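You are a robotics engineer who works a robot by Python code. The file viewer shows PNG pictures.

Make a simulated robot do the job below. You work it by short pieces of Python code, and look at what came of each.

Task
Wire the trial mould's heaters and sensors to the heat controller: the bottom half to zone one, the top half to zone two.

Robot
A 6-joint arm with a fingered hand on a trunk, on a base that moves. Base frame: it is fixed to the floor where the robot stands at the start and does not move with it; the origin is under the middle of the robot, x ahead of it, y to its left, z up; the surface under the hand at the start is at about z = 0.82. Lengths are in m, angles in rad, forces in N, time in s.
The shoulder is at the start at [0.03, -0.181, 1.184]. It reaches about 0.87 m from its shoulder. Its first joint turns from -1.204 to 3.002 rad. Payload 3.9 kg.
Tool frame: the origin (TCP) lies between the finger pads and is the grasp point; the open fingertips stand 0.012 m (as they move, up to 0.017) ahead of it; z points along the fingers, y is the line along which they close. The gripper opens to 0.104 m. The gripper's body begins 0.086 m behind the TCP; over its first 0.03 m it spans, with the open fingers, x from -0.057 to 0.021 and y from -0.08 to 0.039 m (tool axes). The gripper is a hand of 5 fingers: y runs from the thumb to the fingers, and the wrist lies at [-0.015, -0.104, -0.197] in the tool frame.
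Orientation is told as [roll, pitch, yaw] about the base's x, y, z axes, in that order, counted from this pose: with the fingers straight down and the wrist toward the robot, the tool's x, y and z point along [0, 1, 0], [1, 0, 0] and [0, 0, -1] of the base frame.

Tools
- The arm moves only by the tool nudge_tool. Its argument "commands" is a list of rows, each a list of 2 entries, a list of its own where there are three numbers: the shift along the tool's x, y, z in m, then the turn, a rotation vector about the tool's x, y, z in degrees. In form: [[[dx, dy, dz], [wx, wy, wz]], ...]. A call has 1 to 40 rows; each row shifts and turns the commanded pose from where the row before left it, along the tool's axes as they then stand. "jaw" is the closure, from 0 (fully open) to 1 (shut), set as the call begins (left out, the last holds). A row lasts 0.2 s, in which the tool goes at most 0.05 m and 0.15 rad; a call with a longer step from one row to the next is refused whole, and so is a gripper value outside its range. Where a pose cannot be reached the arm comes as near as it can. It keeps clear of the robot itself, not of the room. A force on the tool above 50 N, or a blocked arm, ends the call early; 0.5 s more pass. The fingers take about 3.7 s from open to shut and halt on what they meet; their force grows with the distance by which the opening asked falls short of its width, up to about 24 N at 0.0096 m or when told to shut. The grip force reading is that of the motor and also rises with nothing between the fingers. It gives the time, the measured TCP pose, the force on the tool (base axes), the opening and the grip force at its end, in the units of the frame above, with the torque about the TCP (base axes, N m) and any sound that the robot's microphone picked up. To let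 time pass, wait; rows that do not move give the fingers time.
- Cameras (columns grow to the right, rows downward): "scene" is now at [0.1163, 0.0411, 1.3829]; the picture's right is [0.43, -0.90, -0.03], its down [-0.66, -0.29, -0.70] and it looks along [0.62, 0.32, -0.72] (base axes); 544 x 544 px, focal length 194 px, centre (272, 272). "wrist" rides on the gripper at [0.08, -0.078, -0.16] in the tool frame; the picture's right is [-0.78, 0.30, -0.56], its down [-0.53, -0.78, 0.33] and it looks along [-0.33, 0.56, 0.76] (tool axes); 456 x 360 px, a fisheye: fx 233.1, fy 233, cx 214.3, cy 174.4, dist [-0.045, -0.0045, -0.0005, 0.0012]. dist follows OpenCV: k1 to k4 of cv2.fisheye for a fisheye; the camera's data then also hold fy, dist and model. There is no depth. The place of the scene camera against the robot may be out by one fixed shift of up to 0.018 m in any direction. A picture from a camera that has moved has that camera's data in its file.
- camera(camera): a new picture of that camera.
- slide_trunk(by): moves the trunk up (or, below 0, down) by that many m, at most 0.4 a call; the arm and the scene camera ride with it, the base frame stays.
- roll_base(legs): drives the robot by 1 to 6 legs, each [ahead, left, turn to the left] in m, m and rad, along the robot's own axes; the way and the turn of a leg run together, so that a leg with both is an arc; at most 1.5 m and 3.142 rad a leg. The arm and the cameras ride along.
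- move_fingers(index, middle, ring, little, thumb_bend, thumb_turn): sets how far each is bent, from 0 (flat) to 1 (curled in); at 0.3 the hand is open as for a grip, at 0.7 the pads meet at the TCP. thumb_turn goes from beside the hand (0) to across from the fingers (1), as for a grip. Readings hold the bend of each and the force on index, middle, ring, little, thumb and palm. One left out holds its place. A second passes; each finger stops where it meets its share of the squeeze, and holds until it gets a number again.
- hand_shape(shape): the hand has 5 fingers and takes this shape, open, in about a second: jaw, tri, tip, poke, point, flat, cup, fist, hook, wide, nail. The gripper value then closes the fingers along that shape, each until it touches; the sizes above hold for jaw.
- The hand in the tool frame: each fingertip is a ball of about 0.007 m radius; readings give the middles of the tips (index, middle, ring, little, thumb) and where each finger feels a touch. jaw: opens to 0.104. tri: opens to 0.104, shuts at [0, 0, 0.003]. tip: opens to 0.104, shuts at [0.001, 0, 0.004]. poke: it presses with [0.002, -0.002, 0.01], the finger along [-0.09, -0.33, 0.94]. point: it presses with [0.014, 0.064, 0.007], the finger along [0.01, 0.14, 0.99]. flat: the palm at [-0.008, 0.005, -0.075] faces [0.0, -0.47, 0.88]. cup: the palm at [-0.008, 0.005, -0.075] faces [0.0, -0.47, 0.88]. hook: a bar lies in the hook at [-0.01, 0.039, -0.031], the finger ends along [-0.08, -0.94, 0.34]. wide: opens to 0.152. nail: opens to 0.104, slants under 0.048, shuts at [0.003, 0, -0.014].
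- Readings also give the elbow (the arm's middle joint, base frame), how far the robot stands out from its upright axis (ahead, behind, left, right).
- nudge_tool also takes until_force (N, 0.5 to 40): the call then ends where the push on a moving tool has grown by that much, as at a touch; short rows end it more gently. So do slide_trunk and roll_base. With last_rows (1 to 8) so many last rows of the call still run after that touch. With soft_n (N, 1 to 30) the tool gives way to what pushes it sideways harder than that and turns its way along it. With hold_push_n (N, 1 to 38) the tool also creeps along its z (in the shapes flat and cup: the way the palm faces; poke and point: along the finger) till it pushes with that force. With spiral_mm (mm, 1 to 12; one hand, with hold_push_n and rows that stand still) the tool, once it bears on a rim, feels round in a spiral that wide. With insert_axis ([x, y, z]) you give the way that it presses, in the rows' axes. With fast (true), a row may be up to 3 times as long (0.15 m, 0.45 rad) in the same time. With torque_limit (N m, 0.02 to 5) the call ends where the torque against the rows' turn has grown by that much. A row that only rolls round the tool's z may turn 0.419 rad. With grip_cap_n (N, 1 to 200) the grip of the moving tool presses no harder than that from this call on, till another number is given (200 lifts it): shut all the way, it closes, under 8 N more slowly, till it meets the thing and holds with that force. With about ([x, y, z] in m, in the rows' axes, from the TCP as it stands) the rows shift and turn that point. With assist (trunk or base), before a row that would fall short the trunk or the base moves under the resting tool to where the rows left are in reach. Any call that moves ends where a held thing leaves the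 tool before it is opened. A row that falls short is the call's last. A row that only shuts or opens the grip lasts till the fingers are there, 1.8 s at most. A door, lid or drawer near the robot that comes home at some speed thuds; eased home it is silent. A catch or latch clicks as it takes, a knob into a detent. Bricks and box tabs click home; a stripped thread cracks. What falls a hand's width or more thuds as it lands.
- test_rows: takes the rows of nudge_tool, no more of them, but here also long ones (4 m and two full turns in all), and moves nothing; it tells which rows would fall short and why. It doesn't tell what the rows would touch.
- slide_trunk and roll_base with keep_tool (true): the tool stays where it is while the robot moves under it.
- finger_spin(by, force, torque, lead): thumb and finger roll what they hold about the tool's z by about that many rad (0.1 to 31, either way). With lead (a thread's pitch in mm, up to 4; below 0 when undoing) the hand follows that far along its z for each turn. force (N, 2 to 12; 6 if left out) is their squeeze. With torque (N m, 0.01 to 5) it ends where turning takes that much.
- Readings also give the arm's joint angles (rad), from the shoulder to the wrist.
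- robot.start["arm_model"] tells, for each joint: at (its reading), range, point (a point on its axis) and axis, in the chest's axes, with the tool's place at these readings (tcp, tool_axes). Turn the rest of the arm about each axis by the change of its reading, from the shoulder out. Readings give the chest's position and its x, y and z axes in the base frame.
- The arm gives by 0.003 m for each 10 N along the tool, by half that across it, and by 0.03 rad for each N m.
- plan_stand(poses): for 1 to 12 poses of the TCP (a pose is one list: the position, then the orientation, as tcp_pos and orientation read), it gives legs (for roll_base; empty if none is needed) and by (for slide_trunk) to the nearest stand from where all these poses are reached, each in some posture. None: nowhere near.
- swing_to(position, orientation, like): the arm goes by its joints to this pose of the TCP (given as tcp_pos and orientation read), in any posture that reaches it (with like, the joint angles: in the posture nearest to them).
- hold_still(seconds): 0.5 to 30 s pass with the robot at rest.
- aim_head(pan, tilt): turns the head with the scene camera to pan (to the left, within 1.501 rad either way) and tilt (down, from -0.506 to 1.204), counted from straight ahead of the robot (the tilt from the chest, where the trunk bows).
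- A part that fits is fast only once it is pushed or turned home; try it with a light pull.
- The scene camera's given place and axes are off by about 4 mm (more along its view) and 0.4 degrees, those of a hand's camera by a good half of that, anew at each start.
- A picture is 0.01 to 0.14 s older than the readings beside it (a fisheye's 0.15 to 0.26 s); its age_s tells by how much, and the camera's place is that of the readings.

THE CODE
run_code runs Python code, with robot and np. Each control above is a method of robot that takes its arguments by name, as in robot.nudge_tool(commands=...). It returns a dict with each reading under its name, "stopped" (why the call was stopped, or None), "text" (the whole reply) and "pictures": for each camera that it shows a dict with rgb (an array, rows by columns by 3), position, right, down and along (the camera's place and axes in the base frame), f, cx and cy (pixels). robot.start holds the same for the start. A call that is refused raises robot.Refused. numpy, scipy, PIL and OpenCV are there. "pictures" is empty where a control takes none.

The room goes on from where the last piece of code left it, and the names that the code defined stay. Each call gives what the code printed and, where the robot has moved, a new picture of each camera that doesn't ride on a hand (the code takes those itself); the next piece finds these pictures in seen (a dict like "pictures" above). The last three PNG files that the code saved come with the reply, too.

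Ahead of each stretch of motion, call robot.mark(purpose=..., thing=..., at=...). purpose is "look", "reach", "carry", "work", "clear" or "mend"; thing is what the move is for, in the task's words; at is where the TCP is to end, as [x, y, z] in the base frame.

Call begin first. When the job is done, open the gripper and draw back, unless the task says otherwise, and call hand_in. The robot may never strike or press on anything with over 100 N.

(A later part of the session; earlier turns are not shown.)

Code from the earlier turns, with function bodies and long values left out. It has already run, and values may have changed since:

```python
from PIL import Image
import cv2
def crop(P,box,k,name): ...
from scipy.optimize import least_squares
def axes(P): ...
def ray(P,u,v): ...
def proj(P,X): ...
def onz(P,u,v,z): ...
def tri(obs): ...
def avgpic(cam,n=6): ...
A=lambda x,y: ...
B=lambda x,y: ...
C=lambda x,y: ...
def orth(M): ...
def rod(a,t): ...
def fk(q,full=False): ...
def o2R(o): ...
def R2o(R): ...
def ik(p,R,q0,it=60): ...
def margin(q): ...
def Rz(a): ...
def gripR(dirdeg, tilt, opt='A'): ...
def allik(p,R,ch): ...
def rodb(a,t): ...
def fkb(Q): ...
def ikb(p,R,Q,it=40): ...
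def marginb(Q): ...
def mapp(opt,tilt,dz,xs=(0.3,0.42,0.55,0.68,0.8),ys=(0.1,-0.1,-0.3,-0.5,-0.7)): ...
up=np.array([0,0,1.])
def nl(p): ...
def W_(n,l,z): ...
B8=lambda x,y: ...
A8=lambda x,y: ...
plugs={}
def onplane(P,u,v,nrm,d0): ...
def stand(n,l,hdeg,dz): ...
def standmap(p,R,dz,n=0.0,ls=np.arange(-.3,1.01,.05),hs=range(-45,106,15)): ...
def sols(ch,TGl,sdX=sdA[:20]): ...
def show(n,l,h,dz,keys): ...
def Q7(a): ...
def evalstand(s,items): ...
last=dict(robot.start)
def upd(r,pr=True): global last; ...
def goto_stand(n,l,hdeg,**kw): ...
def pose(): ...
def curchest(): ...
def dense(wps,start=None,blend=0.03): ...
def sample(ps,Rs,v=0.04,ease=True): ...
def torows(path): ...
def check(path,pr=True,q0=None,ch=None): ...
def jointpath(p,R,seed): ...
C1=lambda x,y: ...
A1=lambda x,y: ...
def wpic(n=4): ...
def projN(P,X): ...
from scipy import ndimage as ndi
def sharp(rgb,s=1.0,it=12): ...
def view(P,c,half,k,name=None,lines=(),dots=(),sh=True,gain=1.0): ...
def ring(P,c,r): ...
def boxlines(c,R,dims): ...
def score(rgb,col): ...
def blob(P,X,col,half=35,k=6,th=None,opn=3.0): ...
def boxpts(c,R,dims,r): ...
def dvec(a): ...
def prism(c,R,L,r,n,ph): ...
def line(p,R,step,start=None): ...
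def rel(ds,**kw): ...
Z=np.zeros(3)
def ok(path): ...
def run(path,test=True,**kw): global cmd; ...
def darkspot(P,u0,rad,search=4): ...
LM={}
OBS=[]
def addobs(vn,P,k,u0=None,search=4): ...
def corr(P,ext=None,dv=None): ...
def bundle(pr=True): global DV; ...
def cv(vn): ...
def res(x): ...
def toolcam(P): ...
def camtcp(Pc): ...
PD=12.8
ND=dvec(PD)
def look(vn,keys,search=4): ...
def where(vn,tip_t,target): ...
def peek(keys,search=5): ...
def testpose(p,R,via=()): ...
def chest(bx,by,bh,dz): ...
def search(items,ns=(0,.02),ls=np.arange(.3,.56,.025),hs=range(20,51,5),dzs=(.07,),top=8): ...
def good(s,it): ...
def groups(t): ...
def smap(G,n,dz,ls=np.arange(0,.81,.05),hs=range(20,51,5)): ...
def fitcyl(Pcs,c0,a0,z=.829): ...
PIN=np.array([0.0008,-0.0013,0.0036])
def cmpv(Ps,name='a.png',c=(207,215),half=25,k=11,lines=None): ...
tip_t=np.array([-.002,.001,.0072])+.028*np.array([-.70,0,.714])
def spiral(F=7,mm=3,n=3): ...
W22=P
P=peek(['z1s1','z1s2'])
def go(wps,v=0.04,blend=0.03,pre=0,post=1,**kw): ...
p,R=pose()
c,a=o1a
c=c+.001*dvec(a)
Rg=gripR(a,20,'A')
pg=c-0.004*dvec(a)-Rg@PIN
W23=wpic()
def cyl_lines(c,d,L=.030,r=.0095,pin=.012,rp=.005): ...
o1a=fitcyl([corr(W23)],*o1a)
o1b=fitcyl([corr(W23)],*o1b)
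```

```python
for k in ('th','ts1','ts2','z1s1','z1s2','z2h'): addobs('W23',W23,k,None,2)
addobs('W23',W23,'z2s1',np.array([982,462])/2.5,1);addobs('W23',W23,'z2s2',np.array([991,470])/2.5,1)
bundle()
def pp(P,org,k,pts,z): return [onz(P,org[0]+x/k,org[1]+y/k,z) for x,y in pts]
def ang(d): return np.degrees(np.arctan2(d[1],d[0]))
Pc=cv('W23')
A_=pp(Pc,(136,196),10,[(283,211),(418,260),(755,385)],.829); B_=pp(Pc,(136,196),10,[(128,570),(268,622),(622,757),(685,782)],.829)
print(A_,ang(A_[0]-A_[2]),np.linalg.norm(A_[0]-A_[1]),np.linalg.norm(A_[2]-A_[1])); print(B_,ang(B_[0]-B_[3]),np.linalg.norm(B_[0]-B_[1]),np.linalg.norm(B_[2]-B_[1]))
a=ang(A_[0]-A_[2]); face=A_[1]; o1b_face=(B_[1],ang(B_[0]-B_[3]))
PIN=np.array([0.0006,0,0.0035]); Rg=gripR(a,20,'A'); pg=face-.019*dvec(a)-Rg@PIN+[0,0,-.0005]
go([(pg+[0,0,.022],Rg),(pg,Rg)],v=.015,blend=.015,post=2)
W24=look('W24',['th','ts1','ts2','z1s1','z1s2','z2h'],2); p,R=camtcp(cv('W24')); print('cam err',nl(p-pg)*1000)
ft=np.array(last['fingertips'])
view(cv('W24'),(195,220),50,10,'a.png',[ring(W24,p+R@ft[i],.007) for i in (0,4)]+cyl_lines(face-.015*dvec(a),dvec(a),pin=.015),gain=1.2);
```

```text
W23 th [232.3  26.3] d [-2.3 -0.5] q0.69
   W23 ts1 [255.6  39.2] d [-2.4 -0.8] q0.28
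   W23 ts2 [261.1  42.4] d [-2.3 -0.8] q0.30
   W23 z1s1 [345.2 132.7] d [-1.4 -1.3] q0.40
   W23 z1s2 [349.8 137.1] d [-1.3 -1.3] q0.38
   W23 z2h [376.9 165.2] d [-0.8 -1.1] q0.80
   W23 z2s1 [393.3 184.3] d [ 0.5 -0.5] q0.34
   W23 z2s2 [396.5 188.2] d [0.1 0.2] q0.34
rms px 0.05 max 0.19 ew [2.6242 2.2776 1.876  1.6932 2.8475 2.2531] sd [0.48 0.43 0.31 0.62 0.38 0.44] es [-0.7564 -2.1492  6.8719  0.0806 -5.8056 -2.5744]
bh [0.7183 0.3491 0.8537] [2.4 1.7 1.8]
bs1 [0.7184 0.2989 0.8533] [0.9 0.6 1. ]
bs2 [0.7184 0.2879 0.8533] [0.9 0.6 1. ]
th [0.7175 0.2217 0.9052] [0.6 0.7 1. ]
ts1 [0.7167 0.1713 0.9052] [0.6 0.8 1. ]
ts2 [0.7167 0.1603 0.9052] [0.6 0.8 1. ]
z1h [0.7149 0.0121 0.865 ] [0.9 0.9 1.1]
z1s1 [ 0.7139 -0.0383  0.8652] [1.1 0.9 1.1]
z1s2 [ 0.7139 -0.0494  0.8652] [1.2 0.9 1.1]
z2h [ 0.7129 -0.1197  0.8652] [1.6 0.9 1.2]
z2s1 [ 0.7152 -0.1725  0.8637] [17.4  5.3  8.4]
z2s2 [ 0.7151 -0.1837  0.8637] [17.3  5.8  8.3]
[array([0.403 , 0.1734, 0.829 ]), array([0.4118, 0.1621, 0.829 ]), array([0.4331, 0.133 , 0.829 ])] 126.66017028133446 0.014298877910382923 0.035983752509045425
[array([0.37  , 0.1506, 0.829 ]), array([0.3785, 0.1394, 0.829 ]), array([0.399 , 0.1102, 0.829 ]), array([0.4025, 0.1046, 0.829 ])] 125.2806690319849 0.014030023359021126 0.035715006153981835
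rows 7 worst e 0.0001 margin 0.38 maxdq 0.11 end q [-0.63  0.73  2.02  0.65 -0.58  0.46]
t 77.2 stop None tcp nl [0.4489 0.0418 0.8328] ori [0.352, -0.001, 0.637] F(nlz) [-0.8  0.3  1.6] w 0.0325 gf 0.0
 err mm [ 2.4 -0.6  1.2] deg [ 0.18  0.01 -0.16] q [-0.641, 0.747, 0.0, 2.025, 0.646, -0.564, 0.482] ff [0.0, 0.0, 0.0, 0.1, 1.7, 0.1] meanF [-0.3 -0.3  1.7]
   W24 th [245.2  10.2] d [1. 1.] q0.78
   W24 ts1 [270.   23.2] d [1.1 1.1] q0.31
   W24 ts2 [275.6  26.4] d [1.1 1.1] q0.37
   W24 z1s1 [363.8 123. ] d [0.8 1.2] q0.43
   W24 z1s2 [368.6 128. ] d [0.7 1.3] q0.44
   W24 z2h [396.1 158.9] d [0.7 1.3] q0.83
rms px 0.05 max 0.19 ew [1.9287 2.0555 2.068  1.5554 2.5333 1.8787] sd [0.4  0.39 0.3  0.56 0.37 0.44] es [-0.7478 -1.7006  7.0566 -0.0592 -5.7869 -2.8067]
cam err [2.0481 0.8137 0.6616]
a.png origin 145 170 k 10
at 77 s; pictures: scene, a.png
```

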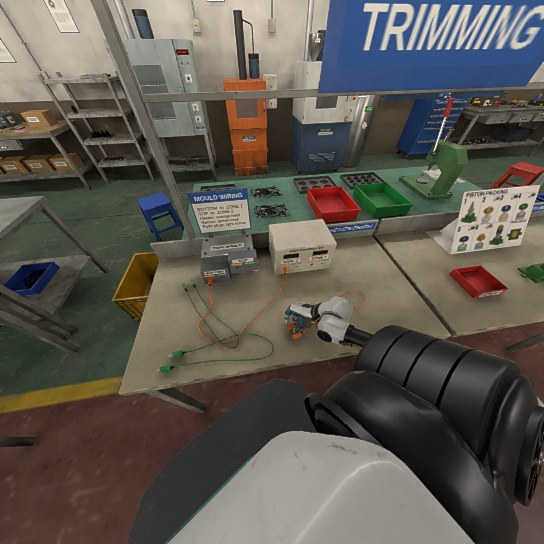

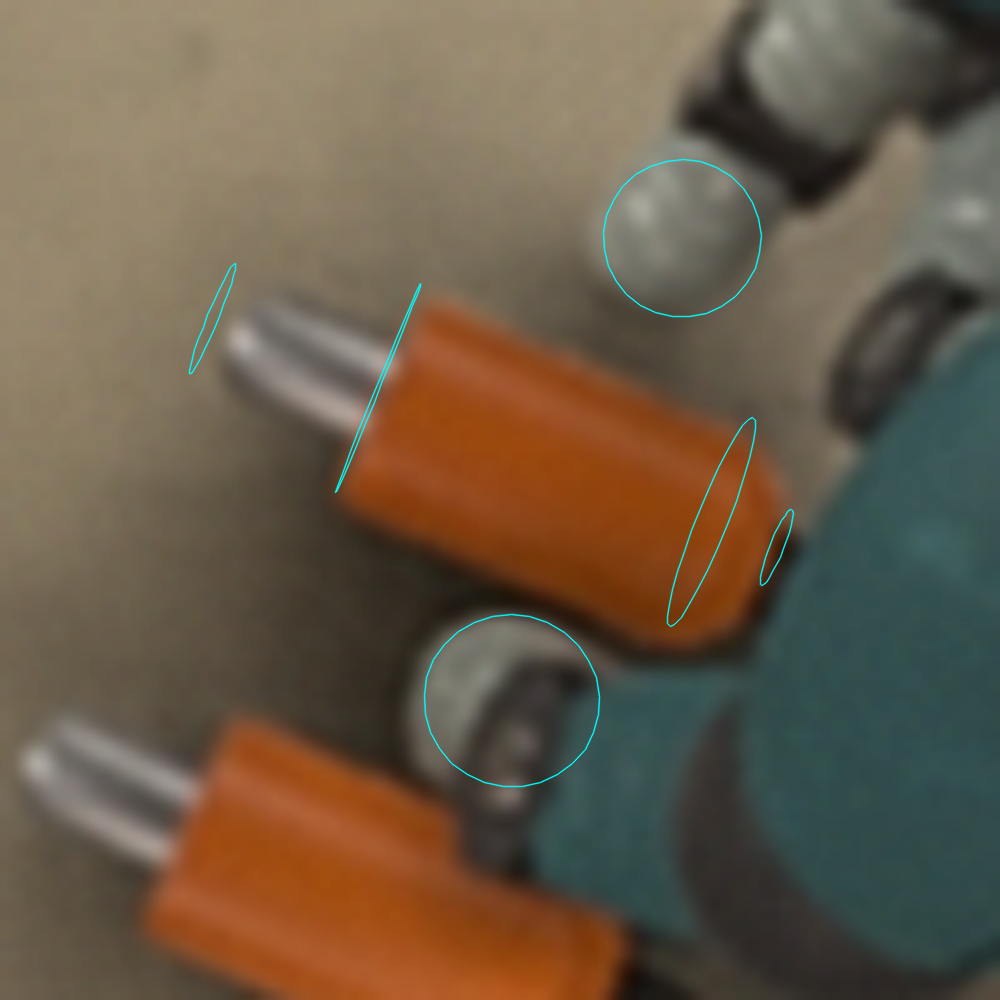

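```python
print(last.get('touch'))
r=rel([W_(-.0008,0,-.0003),Z,Z,Z],jaw=1.0)
print(last['touch'],last['fingertips'])
W25=wpic(); view(corr(W25),(195,220),50,10,'a.png',cyl_lines(face-.015*dvec(a),dvec(a),pin=.014),gain=1.2)
RA=gripR(PD,20,'A'); p,R=pose()
path=sample(*dense([(p+[0,0,.045],R),(W_(.55,-.06,.885),gripR(55,20)),(LM['z2h']-.075*ND+[0,0,.003],RA)],blend=.04),v=.035); q=check(path); print(ok(path))
check(line(LM['z2h']-.01*ND,RA,.02,start=path[-1]),q0=q);
```

```text
[None, None, None, None, [-0.0065, -0.0268, 0.0111]]
t 79.3 stop None tcp nl [0.4489 0.0414 0.8323] ori [0.352, -0.001, 0.637] F(nlz) [-0.6 -0.5  2.1] w 0.0108 gf 23.8
 err mm [ 0.8 -0.4 -0.2] deg [0. 0. 0.] q [-0.641, 0.747, 0.0, 2.023, 0.646, -0.564, 0.48] ff [23.1, 0.1, 0.0, 0.0, 25.6, 0.1] meanF [-0.6 -0.5  2.3]
[[0.0007, 0.0078, 0.0041], None, None, None, [0.001, -0.0111, 0.004]] [[0.0011, 0.011, 0.004], [-0.0085, -0.0042, -0.0556], [-0.0251, -0.007, -0.0624], [-0.0365, -0.0064, -0.068], [0.0011, -0.0153, 0.0036]]
a.png origin 145 170 k 10
[0.449 0.041 0.832] [-0.63  0.74  2.02  0.66 -0.57  0.46] e0.0001 m0.50 elb [ 0.13 -0.22  1.12] wr [ 0.38 -0.08  1.01]
[0.449 0.041 0.842] [-0.65  0.78  2.04  0.64 -0.57  0.52] e0.0000 m0.47 elb [ 0.13 -0.23  1.13] wr [ 0.38 -0.08  1.02]
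[0.449 0.041 0.866] [-0.71  0.88  2.1   0.56 -0.53  0.69] e0.0001 m0.41 elb [ 0.15 -0.25  1.16] wr [ 0.38 -0.08  1.05]
[0.459 0.032 0.878] [-0.76  0.94  2.11  0.36 -0.5   1.  ] e0.0001 m0.39 elb [ 0.15 -0.26  1.17] wr [ 0.38 -0.08  1.06]
[0.469 0.021 0.879] [-0.76  0.92  2.09  0.22 -0.53  1.2 ] e0.0000 m0.39 elb [ 0.15 -0.25  1.17] wr [ 0.38 -0.08  1.06]
[0.48 0.01 0.88] [-0.75  0.9   2.08  0.11 -0.59  1.37] e0.0001 m0.40 elb [ 0.14 -0.25  1.16] wr [ 0.38 -0.07  1.06]
[ 0.491 -0.001  0.881] [-0.73  0.87  2.06  0.04 -0.66  1.5 ] e0.0001 m0.42 elb [ 0.14 -0.25  1.16] wr [ 0.38 -0.07  1.06]
[ 0.502 -0.012  0.881] [-0.7   0.83  2.06 -0.01 -0.75  1.59] e0.0000 m0.46 elb [ 0.14 -0.24  1.15] wr [ 0.38 -0.06  1.06]
[ 0.513 -0.022  0.882] [-0.65  0.8   2.04 -0.04 -0.85  1.67] e0.0000 m0.47 elb [ 0.14 -0.23  1.13] wr [ 0.38 -0.06  1.06]
[ 0.523 -0.033  0.883] [-0.6   0.75  2.03 -0.06 -0.95  1.73] e0.0000 m0.48 elb [ 0.14 -0.22  1.12] wr [ 0.39 -0.05  1.06]
[ 0.534 -0.044  0.884] [-0.54  0.71  2.01 -0.08 -1.05  1.78] e0.0000 m0.51 elb [ 0.14 -0.21  1.11] wr [ 0.4  -0.05  1.06]
[ 0.545 -0.055  0.885] [-0.47  0.67  1.98 -0.1  -1.15  1.83] e0.0000 m0.54 elb [ 0.15 -0.19  1.09] wr [ 0.41 -0.04  1.06]
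[ 0.558 -0.066  0.883] [-0.39  0.63  1.92 -0.12 -1.24  1.88] e0.0000 m0.59 elb [ 0.16 -0.17  1.08] wr [ 0.43 -0.03  1.06]
[ 0.574 -0.076  0.88 ] [-0.3   0.59  1.85 -0.15 -1.31  1.91] e0.0000 m0.67 elb [ 0.17 -0.15  1.06] wr [ 0.45 -0.03  1.06]
[ 0.59  -0.087  0.877] [-0.2   0.55  1.76 -0.17 -1.38  1.96] e0.0000 m0.63 elb [ 0.19 -0.13  1.06] wr [ 0.48 -0.02  1.06]
[ 0.606 -0.098  0.874] [-0.11  0.52  1.65 -0.2  -1.44  2.01] e0.0000 m0.57 elb [ 0.21 -0.11  1.05] wr [ 0.5  -0.02  1.05]
[ 0.622 -0.108  0.871] [-0.    0.5   1.53 -0.22 -1.49  2.07] e0.0000 m0.52 elb [ 0.23 -0.09  1.05] wr [ 0.53 -0.01  1.05]
[ 0.633 -0.116  0.868] [ 0.07  0.49  1.44 -0.24 -1.51  2.12] e0.0000 m0.49 elb [ 0.25 -0.08  1.05] wr [ 0.55 -0.01  1.05]
[ 0.638 -0.119  0.867] [ 0.1   0.48  1.4  -0.25 -1.52  2.13] e0.0000 m0.48 elb [ 0.25 -0.08  1.05] wr [ 0.56 -0.01  1.05]
rows 18 worst e 0.0001 margin 0.39 maxdq 0.31 end q [ 0.1   0.48  1.4  -0.25 -1.52  2.13]
True
[ 0.638 -0.119  0.867] [ 0.1   0.48  1.4  -0.25 -1.52  2.13] e0.0000 m0.48 elb [ 0.25 -0.08  1.05] wr [ 0.56 -0.01  1.05]
[ 0.654 -0.119  0.867] [ 0.16  0.47  1.32 -0.26 -1.49  2.12] e0.0000 m0.52 elb [ 0.27 -0.07  1.05] wr [ 0.57 -0.01  1.05]
[ 0.671 -0.119  0.866] [ 0.22  0.47  1.23 -0.27 -1.45  2.1 ] e0.0000 m0.55 elb [ 0.28 -0.06  1.06] wr [ 0.59 -0.01  1.05]
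[ 0.687 -0.12   0.865] [ 0.29  0.46  1.14 -0.29 -1.42  2.09] e0.0000 m0.59 elb [ 0.3  -0.04  1.06] wr [ 0.61 -0.01  1.05]
[ 0.703 -0.12   0.864] [ 0.36  0.45  1.04 -0.31 -1.37  2.08] e0.0000 m0.64 elb [ 0.32 -0.03  1.07] wr [ 0.62 -0.01  1.04]
rows 4 worst e 0.0000 margin 0.48 maxdq 0.10 end q [ 0.36  0.45  1.04 -0.31 -1.37  2.08]
at 79 s; pictures: scene, a.png
```

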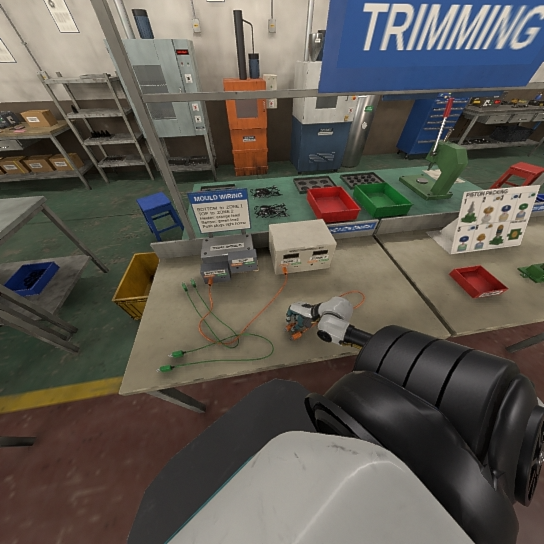

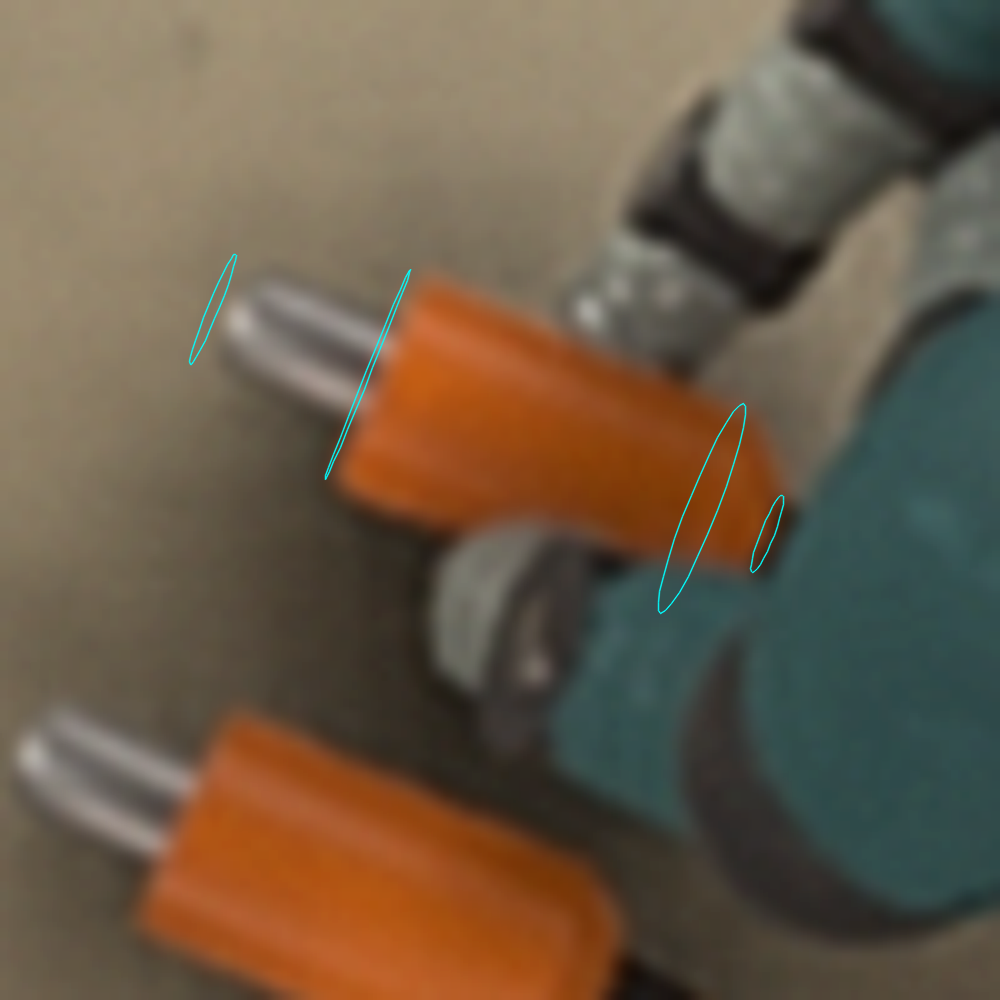

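```python
T=toolcam(W25); p25,R25=W25['tcp']; upT=R25.T@up; hT=.8293-.8322
def inhand(P,org,k,pts):
    T=toolcam(P); return [onplane(T,org[0]+x/k,org[1]+y/k,upT,hT) for x,y in pts]
print(inhand(W25,(145,170),10,[(222,318),(380,380),(775,530)]))
robot.mark(purpose='carry',thing='orange heater plug to zone two',at=(LM['z2h']-.02*ND+[0,0,.003]).tolist())
run(path+[path[-1]])
W26=look('W26',['z2h','z1s1','z1s2','z2s1','z2s2'],3)
crop(W26,(0,0,456,360),2.5,'a.png'); view(W26,(195,220),50,10,'b.png',gain=1.2); print(last['touch'])
```

```text
[array([ 0.0319, -0.0022,  0.0148]), array([ 0.0186, -0.0017,  0.0099]), array([-0.0147, -0.0009, -0.0023])]
t 84.2 stop None tcp nl [ 0.637  -0.1182  0.8685] ori [0.353, -0.007, -1.343] F(nlz) [-0.1  0.2  0.3] w 0.0123 gf 11.1
 err mm [-1.1  0.9  1.1] deg [-0.4  -0.22  0.25] q [0.08, 0.487, 0.0, 1.428, -0.25, -1.529, 2.143] ff [11.0, 0.0, 0.0, 0.1, 10.9, 0.0] 
   W26 z2h [125.3 179.3] d [ 2.6 -2.2] q0.57
   W26 z1s1 [ 81.7 262.7] d [ 2.6 -2.3] q0.40
   W26 z1s2 [ 87.2 250.7] d [ 2.6 -2.4] q0.40
   W26 z2s1 [144.4 135.5] d [-2.7 -3.6] q0.30
   W26 z2s2 [155.8 131.2] d [ 3.6 -0.3] q0.21
rms px 0.06 max 0.27 ew [1.8745 2.6767 1.4721 0.9332 2.1355 3.3683] sd [0.33 0.32 0.24 0.5  0.35 0.37] es [-0.1081 -1.6267  5.9398 -0.0735 -5.6461 -1.4968]
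b.png origin 145 170 k 10
[[0.001, 0.0082, 0.0034], None, None, None, [0.0007, -0.011, 0.0031]]
at 84 s; pictures: scene, a.png, b.png
```

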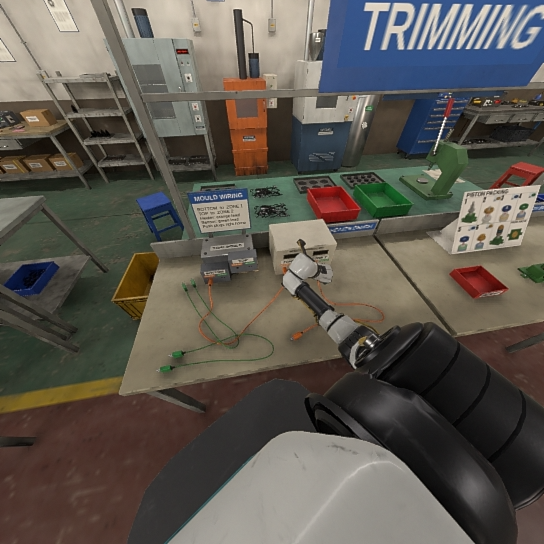

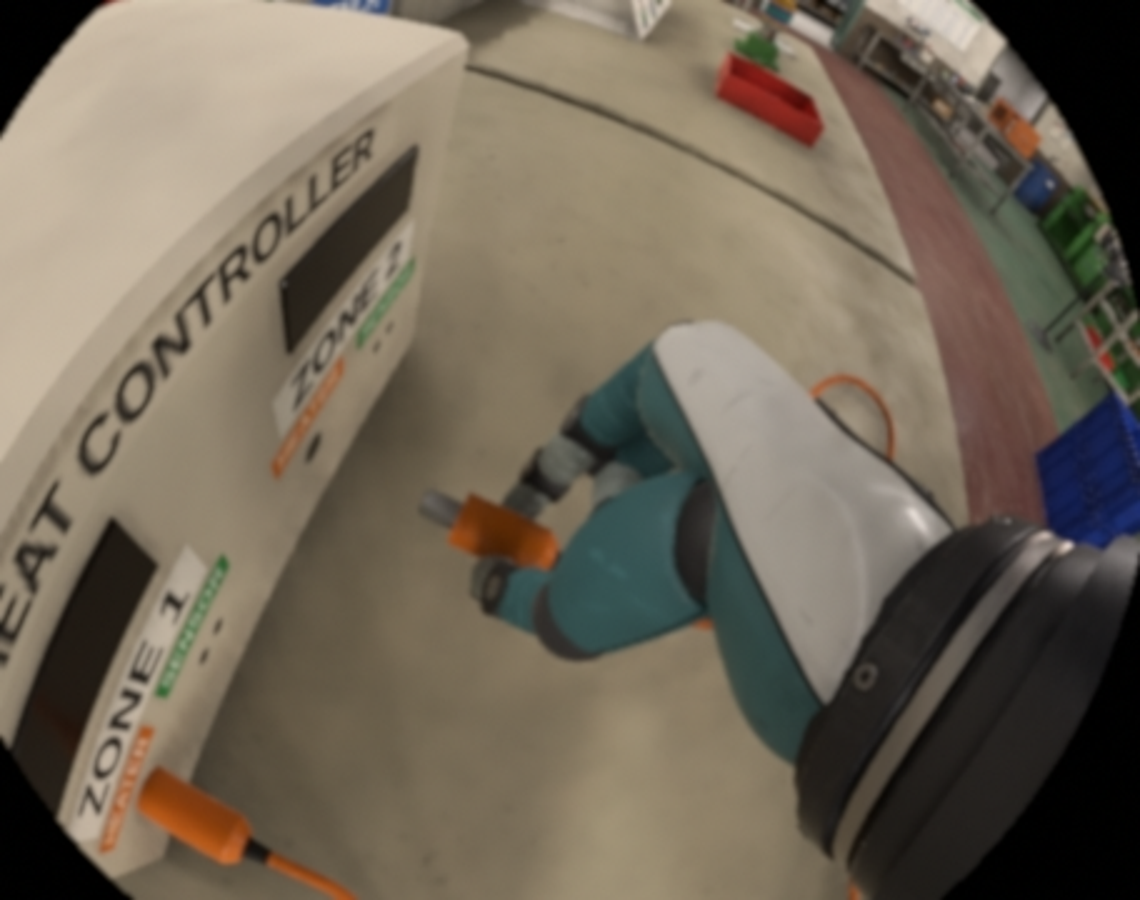

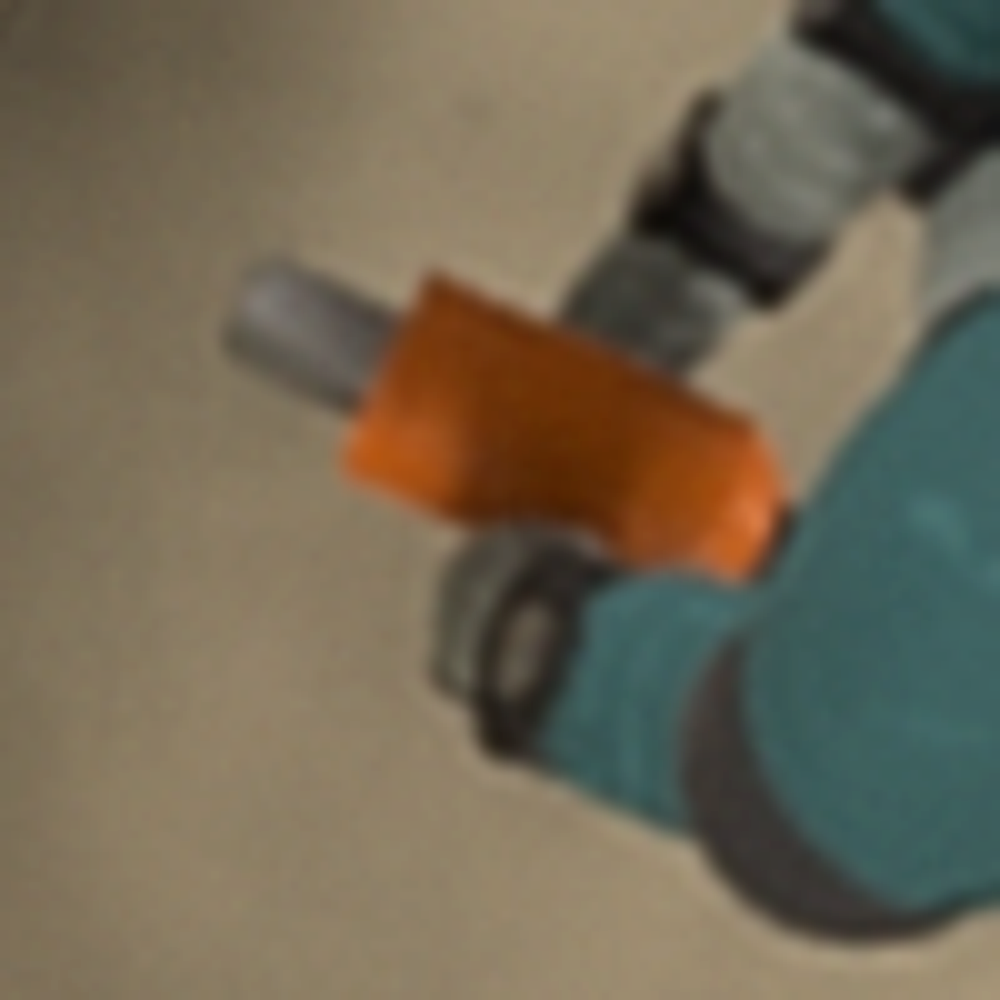

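```python
addobs('W26',W26,'z2s1',np.array([377,348])/2.5,1); bundle()
S26=avgpic('scene'); p,R=pose()
view(corr(S26),p,25,18,'c.png',cyl_lines(p+R@np.array([.0045,-.0015,.0048]),R@np.array([.94,0,.342]),pin=.014),gain=1.3)
def circ(c,d,r,n=40):
    a=np.cross(d,[0,1,0.]); a/=np.linalg.norm(a); b=np.cross(a,d); t=np.linspace(0,2*np.pi,n,endpoint=False)[:,None]; return c+r*(np.cos(t)*a+np.sin(t)*b)
def fillhull(m,P,X,org,k,val):
    u=(projN(P,X)-org)*k-.5; h=cv2.convexHull(np.round(u*16).astype(np.int32)); cv2.fillConvexPoly(m,h,val,cv2.LINE_AA,4)
def rend_o(T,face,d,org,N,r=.0095,s=1.1,k=6):
    m=np.zeros((N*k,N*k),np.uint8)
    fillhull(m,T,np.vstack([circ(face,d,r),circ(face-.030*d,d,r),circ(face-.035*d,d,.005)]),org,k,255)
    if (T['position']-face)@d>0: fillhull(m,T,np.vstack([circ(face,d,.005),circ(face+.012*d,d,.005)]),org,k,0)
    return ndi.gaussian_filter(m.reshape(N,k,N,k).mean((1,3))/255,s)
def dT(yaw,pitch,t=20): 
    e=np.radians(t-pitch); y=np.radians(yaw); return np.array([np.cos(e)*np.cos(y),np.sin(y),np.sin(e)*np.cos(y)])
org=np.array([160,185]); N=70; ims=[]
for P in (W25,W26):
    T=toolcam(P); f=P['rgb'][org[1]:org[1]+N,org[0]:org[0]+N].astype(float)
    sig=f[...,0]-1.15*f[...,1]
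    yy,xx=np.mgrid[:N,:N]; M=(np.hypot(xx+org[0]-198,yy+org[1]-232)>13)&(xx+org[0]<193)
    for pitch in (-8,-4,0,4,8,12):
        def res(x,full=False):
            d=dT(x[2],pitch); face=np.array([.001,x[1],.0035])+x[0]*d; m=rend_o(T,face,d,org,N,x[3],x[4])
            X=(xx-25)/10;Y=(yy-25)/10
            A=np.stack([m,m*X,m*Y,m*X*Y,m*Y*Y,m*X*X,1-m],-1); co=np.linalg.lstsq(A[M],sig[M],rcond=None)[0]
            return (A@co-sig)[M]
        ft=least_squares(lambda z:res(np.array([.019,-.0015,0,.0095,1.2])+(z-1)*[.01,.01,20,.01,5]),np.ones(5),diff_step=.02); x=np.array([.019,-.0015,0,.0095,1.2])+(ft.x-1)*[.01,.01,20,.01,5]
        print(pitch,x,'%.3f'%np.sqrt(np.mean(ft.fun**2)))
    ims.append(cv2.resize(np.clip(sig*2.5+30,0,255).astype(np.uint8),None,fx=8,fy=8,interpolation=cv2.INTER_CUBIC))
Image.fromarray(np.hstack(ims)).save('a.png')
```

```text
W26 z2s1 [150.7 138.8] d [-0.1 -0.4] q0.25
rms px 0.06 max 0.20 ew [1.8087 2.6462 1.4996 0.8097 2.2772 3.2428] sd [0.33 0.32 0.24 0.5  0.35 0.37] es [-0.1223 -1.6083  5.9765 -0.0744 -5.6173 -1.5619]
bh [0.7186 0.3485 0.8529] [2.4 1.6 1.6]
bs1 [0.719  0.2983 0.8523] [0.8 0.5 0.7]
bs2 [0.719  0.2873 0.8522] [0.8 0.5 0.7]
th [0.7177 0.2208 0.9044] [0.5 0.5 0.6]
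ts1 [0.7168 0.1704 0.9044] [0.5 0.5 0.6]
ts2 [0.7167 0.1593 0.9044] [0.5 0.5 0.6]
z1h [0.7146 0.0109 0.8642] [0.7 0.5 0.8]
z1s1 [ 0.7133 -0.0396  0.8645] [0.8 0.5 0.8]
z1s2 [ 0.7132 -0.0506  0.8645] [0.8 0.5 0.8]
z2h [ 0.7123 -0.1212  0.8644] [0.9 0.5 0.9]
z2s1 [ 0.7118 -0.1722  0.8641] [1.1 0.8 1.1]
z2s2 [ 0.7115 -0.1833  0.8642] [1.1 0.8 1.1]
c.png origin 291 251 k 18
-8 [ 0.0175 -0.003   3.8619  0.0096  1.1147] 18.297
-4 [ 0.0179 -0.0031  2.6112  0.0095  1.1059] 18.284
0 [ 0.0185 -0.0032  1.305   0.0094  1.1097] 18.279
4 [ 0.0189 -0.0037  1.4494  0.0094  1.0539] 18.292
8 [  0.0264  -0.0026 -20.0197   0.0148  10.1066] 12.184
12 [  0.0264  -0.0018 -23.6924   0.0145  10.2277] 12.126
-8 [ 0.0181 -0.0022  4.9607  0.0093  1.465 ] 1.243
-4 [ 0.0183 -0.0023  3.7321  0.0092  1.4706] 1.169
0 [ 0.0187 -0.0025  2.4438  0.0092  1.4876] 1.164
4 [ 0.0191 -0.0028  1.9829  0.0091  1.5452] 1.377
8 [ 0.0201 -0.0026 -0.247   0.0092  1.4879] 1.692
12 [ 0.021  -0.0025 -2.5433  0.0092  1.4586] 1.816
at 84 s; pictures: c.png, a.png
```

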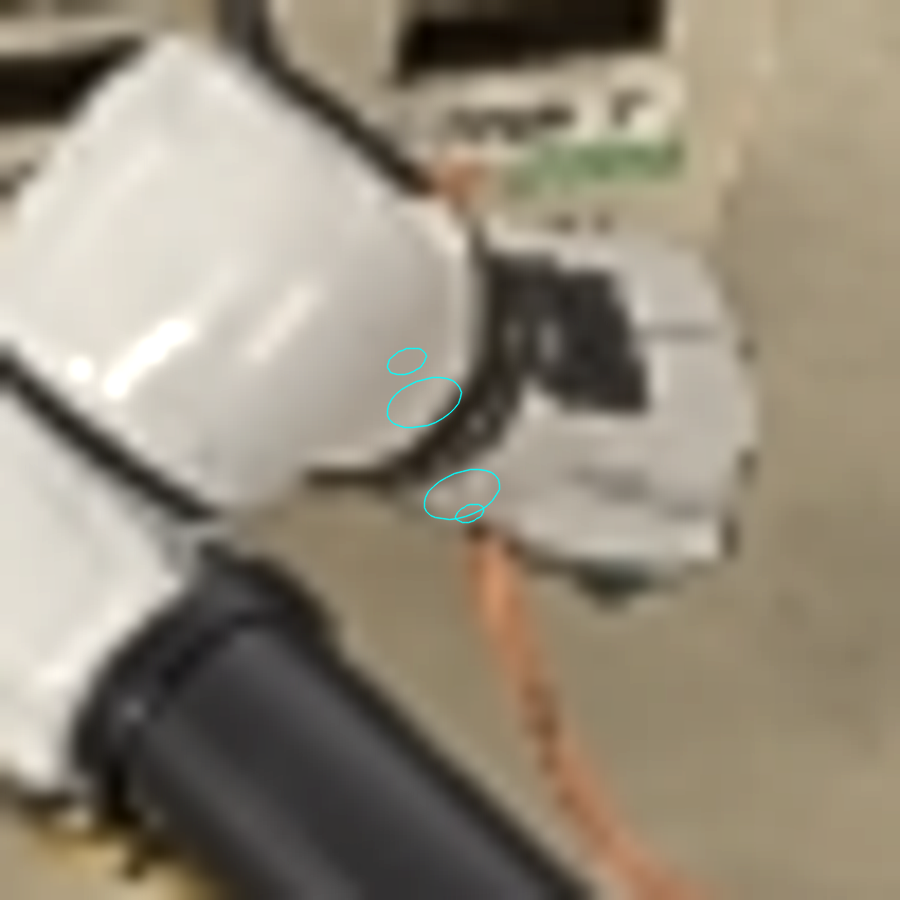

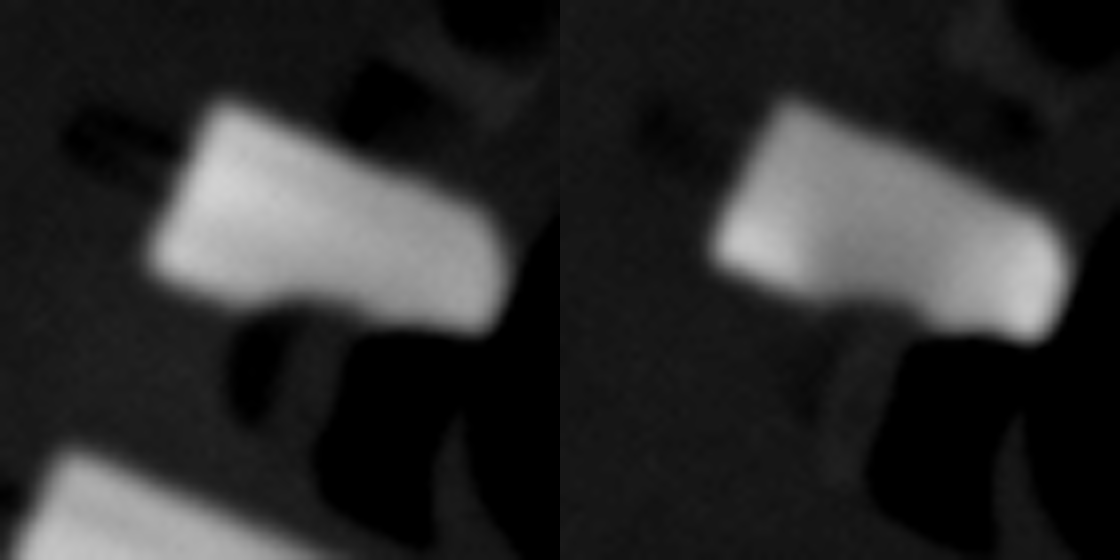

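```python
def fit_o(P,pitches=(-8,-4,0,4,8),t=20):
    org=np.array([160,185]); N=70
    T=toolcam(P); f=P['rgb'][org[1]:org[1]+N,org[0]:org[0]+N].astype(float); sig=f[...,0]-1.15*f[...,1]
    yy,xx=np.mgrid[:N,:N]; M=(np.hypot(xx+org[0]-198,yy+org[1]-232)>13)&(xx+org[0]<193)&(yy+org[1]<232)&(xx+org[0]>168)&(yy+org[1]>189); out={}
    for pitch in pitches:
        def res(x):
            d=dT(x[2],pitch,t); face=np.array([.001,x[1],.0035])+x[0]*d; m=rend_o(T,face,d,org,N,x[3],1.47)
            X=(xx-25)/10;Y=(yy-25)/10
            A=np.stack([m,m*X,m*Y,m*X*Y,m*Y*Y,m*X*X,1-m],-1); co=np.linalg.lstsq(A[M],sig[M],rcond=None)[0]
            return (A@co-sig)[M]
        un=lambda z:np.array([.019,-.0015,0,.0093])+(z-1)*[.01,.01,20,.01]
        ft=least_squares(lambda z:res(un(z)),np.ones(4),diff_step=.02); x=un(ft.x); out[pitch]=x
        print(pitch,x,'%.3f'%np.sqrt(np.mean(ft.fun**2)))
    return out
d=dT(2.5,0); tip_t=np.array([.001,-.0025,.0035])+.0317*d
RA=gripR(PD+2.5,20,'A'); print(nl(RA@d))
pt=LM['z2h']-0.005*ND-RA@tip_t
go([(pt,RA)],v=.012,post=2)
W27=look('W27',['z2h','z1s1','z1s2'],3); e=where('W27',tip_t,LM['z2h'])
p,R=camtcp(cv('W27'))
view(cv('W27'),(180,205),40,13,'a.png',dots=[p+R@tip_t,LM['z2h'],LM['z2h']-.005*ND],gain=1.5);
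```

```text
[ 0.9999 -0.0122 -0.    ]
rows 8 worst e 0.0002 margin 0.48 maxdq 0.04 end q [ 0.21  0.49  1.25 -0.25 -1.43  2.07]
t 85.8 stop None tcp nl [ 0.6728 -0.1241  0.8674] ori [0.348, 0.005, -1.314] F(nlz) [ 0.5 -0.  -0.5] w 0.0123 gf 11.2
 err mm [-0.7 -0.8  0. ] deg [ 0.28  0.07 -0.59] q [0.197, 0.496, 0.0, 1.265, -0.237, -1.438, 2.077] ff [10.9, 0.0, 0.2, 0.0, 10.9, 0.0] meanF [ 0.2 -0.  -0.2]
   W27 z2h [161.8 201. ] d [0.5 2.8] q0.23
   W27 z1s1 [115.8 287.5] d [-2.1  0.6] q0.15
   W27 z1s2 [121.5 271.8] d [-2.1 -2.5] q0.15
rms px 0.21 max 1.49 ew [2.1161 2.3493 1.2821 0.1666 2.0094 2.9203] sd [0.32 0.31 0.23 0.49 0.35 0.36] es [-0.127  -1.769   5.7005 -0.0658 -5.7255 -1.6711]
tip-socket mm (cam) [-5.9 -3.2 -1.3] (reading) [-4.4 -2.  -1. ]
a.png origin 140 165 k 13
at 86 s; pictures: scene, a.png
```

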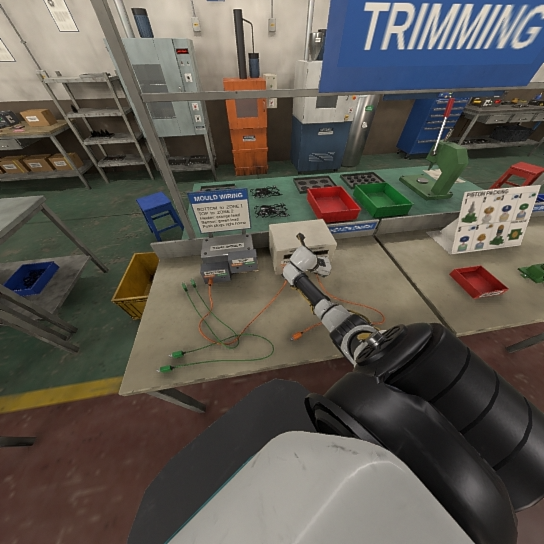

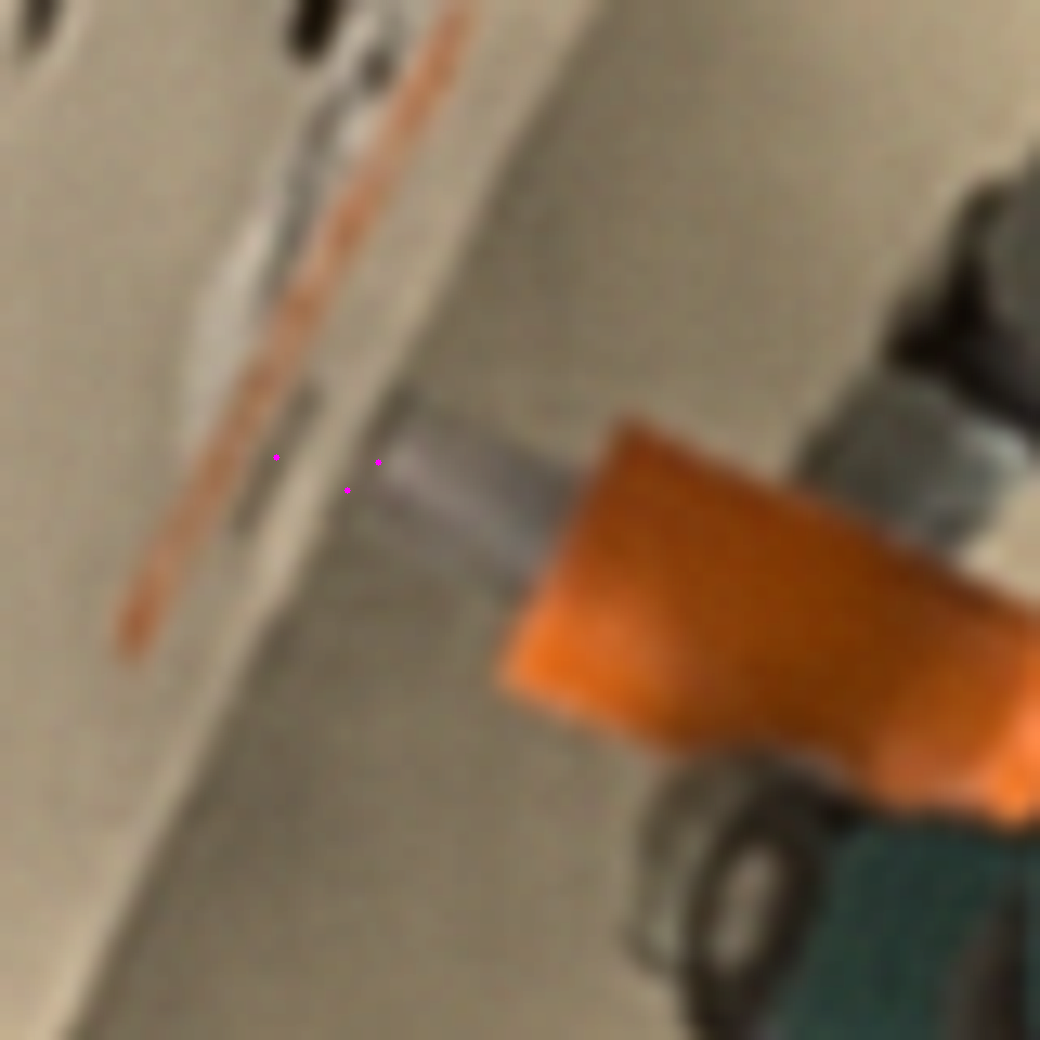

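```python
OBS[:]=[o for o in OBS if o[0]!='W27']; bundle(False)
robot.mark(purpose='work',thing='push the orange heater plug into zone two',at=(LM['z2h']-.018*ND+[0,0,.003]).tolist())
r=rel([W_(.001,.0028,.001)]+[.0015*ND]*11+[Z],until_force=5)
def status(target,name='a.png',c=(180,205)):
    P=wpic(); Pc=corr(P); p,R=camtcp(Pc); print('tip-socket cam',np.round(nl(p+R@tip_t-target)*1000,1),'read',np.round(nl(pose()[0]+pose()[1]@tip_t-target)*1000,1),last['touch'],last['ft_torque'])
    view(Pc,c,40,13,name,dots=[p+R@tip_t,target],gain=1.5); return P
W28=status(LM['z2h'])
```

```text
rms px 0.06 max 0.20 ew [1.8234 2.6463 1.4962 0.7859 2.2781 3.2415] sd [0.33 0.32 0.24 0.5  0.35 0.37] es [-0.1236 -1.6143  5.9685 -0.0724 -5.6101 -1.5493]
t 88.8 stop stopped in row 12: the force on the tool changed by as much as was asked; the commanded pose now lies on the row's line, as far along as the tool got tcp nl [ 0.6859 -0.1219  0.8673] ori [0.348, 0.005, -1.314] F(nlz) [ 0.5 -0.  -1. ] w 0.0102 gf 24.4
 err mm [-4.4 -0.4 -1.1] deg [0. 0. 0.] q [0.25, 0.483, 0.0, 1.201, -0.255, -1.415, 2.063] ff [22.4, 0.1, 0.0, 0.0, 22.0, 0.0] 
 !! stopped in row 12: the force on the tool changed by as much as was asked; the commanded pose now lies on the row's line, as far along as the tool got
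tip-socket cam [ 7.7  0.1 -0.6] read [ 7.4  1.2 -0.2] [[0.0007, 0.0077, 0.0041], None, None, None, [0.0013, -0.0109, 0.0027]] [0.01, -0.02, -0.01]
a.png origin 140 165 k 13
at 89 s; pictures: scene, a.png
```

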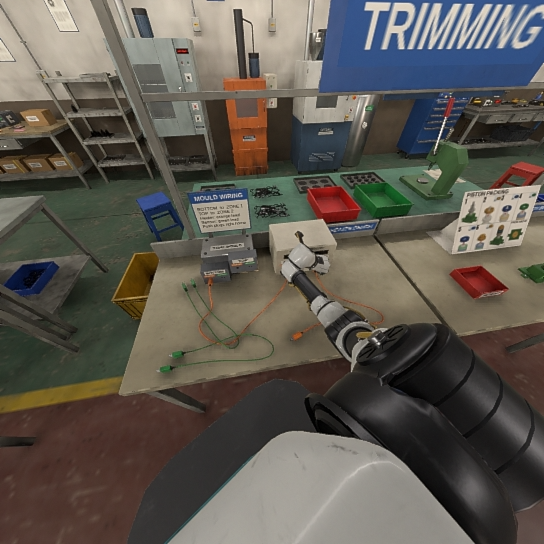

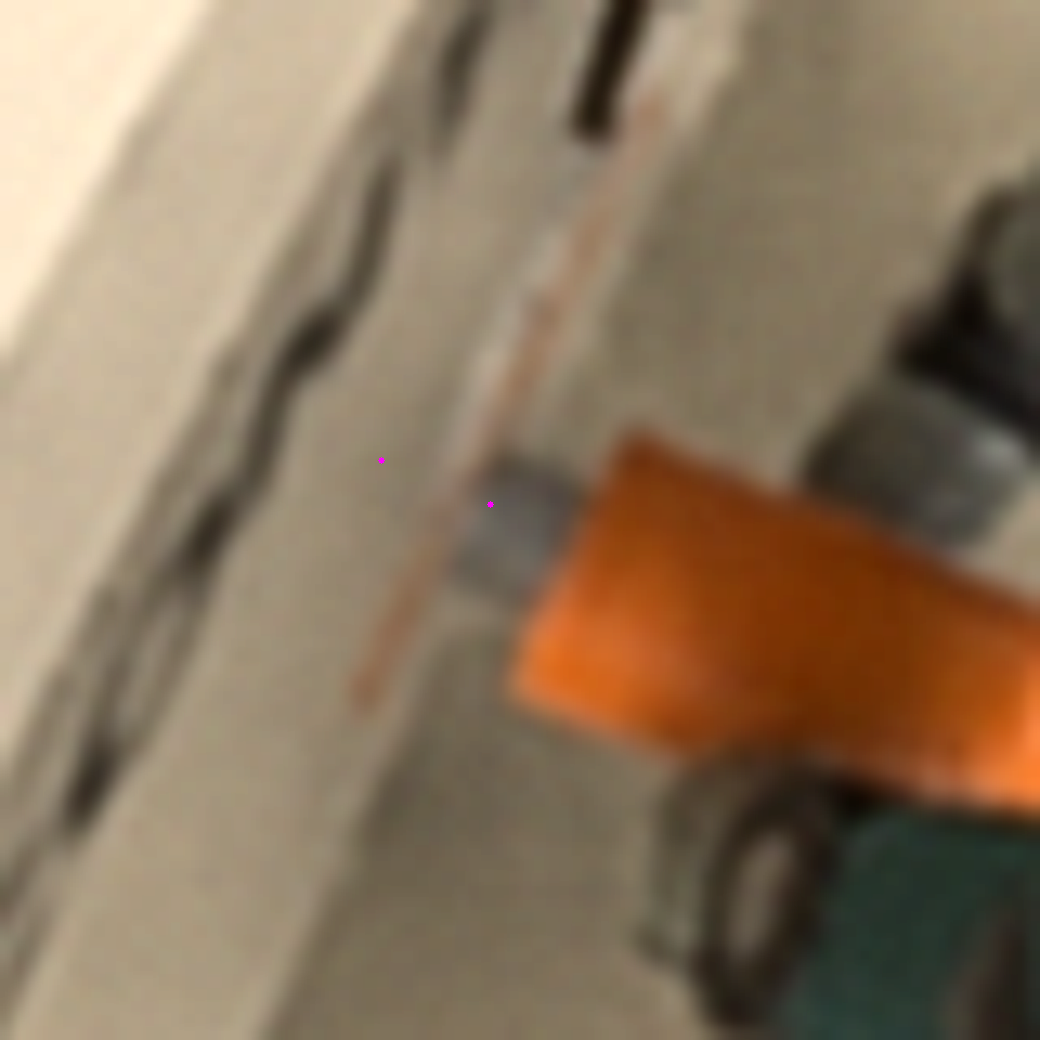

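```python
r=rel([.002*ND]*6+[.0013*ND]*6+[Z,Z],until_force=26)
W29=status(LM['z2h'])
```

```text
t 91.8 stop None tcp nl [ 0.6978 -0.123   0.8662] ori [0.338, 0.003, -1.319] F(nlz) [-18.7   1.2   2.6] w 0.0108 gf 24.5
 err mm [-7.9 -0.9 -1.1] deg [-0.13  0.57 -0.28] q [0.321, 0.473, 0.0, 1.096, -0.269, -1.384, 2.044] ff [24.0, 0.0, 0.1, 0.0, 26.2, 0.0] meanF [-19.3   0.3   2.2]
tip-socket cam [18.2 -0.3 -1.6] read [19.2 -0.1 -1.6] [[0.0003, 0.008, 0.0035], None, None, None, [-0.0077, -0.0093, 0.0016]] [0.02, 0.07, -0.18]
a.png origin 140 165 k 13
at 92 s; pictures: scene, a.png
```

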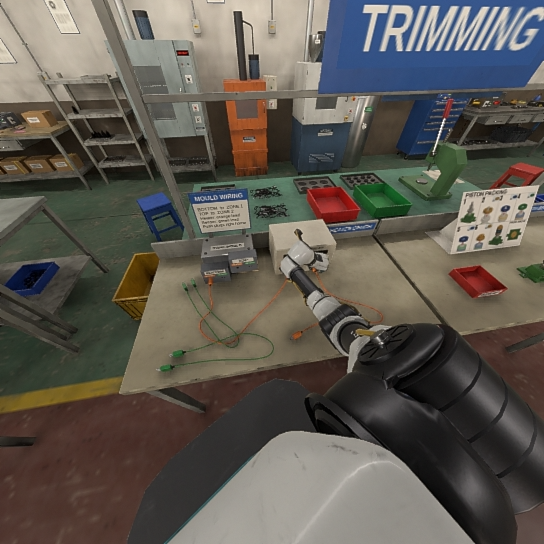

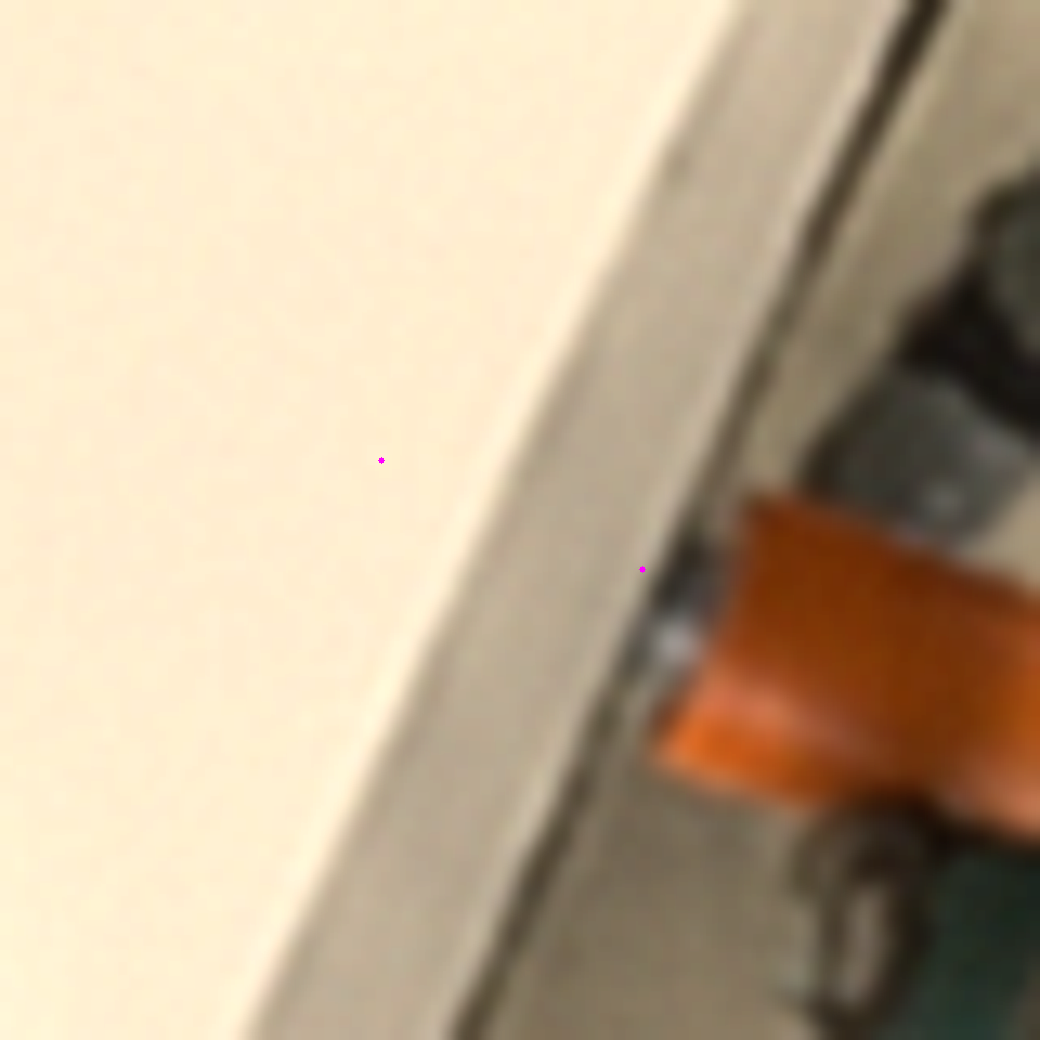

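```python
r=rel([W_(.0004,.001,.0002)]*4+[Z,Z])
W30=status(LM['z2h'],c=(195,210))
```

```text
t 93.0 stop None tcp nl [ 0.6977 -0.1228  0.8668] ori [0.332, -0.003, -1.322] F(nlz) [-19.  -6.   0.] w 0.0109 gf 24.5
 err mm [-1.7 -3.8 -0.2] deg [-0.35  0.34 -0.17] q [0.333, 0.466, 0.0, 1.084, -0.283, -1.388, 2.04] ff [24.9, 0.0, 0.0, 0.0, 22.2, 0.1] meanF [-19.9  -4.6   0.2]
tip-socket cam [19.2 -0.8 -1. ] read [19.2 -0.  -1.2] [[-0.0002, 0.0093, 0.0032], None, None, None, [-0.0094, -0.009, 0.001]] [0.02, 0.06, -0.2]
a.png origin 155 170 k 13
at 93 s; pictures: scene, a.png
```

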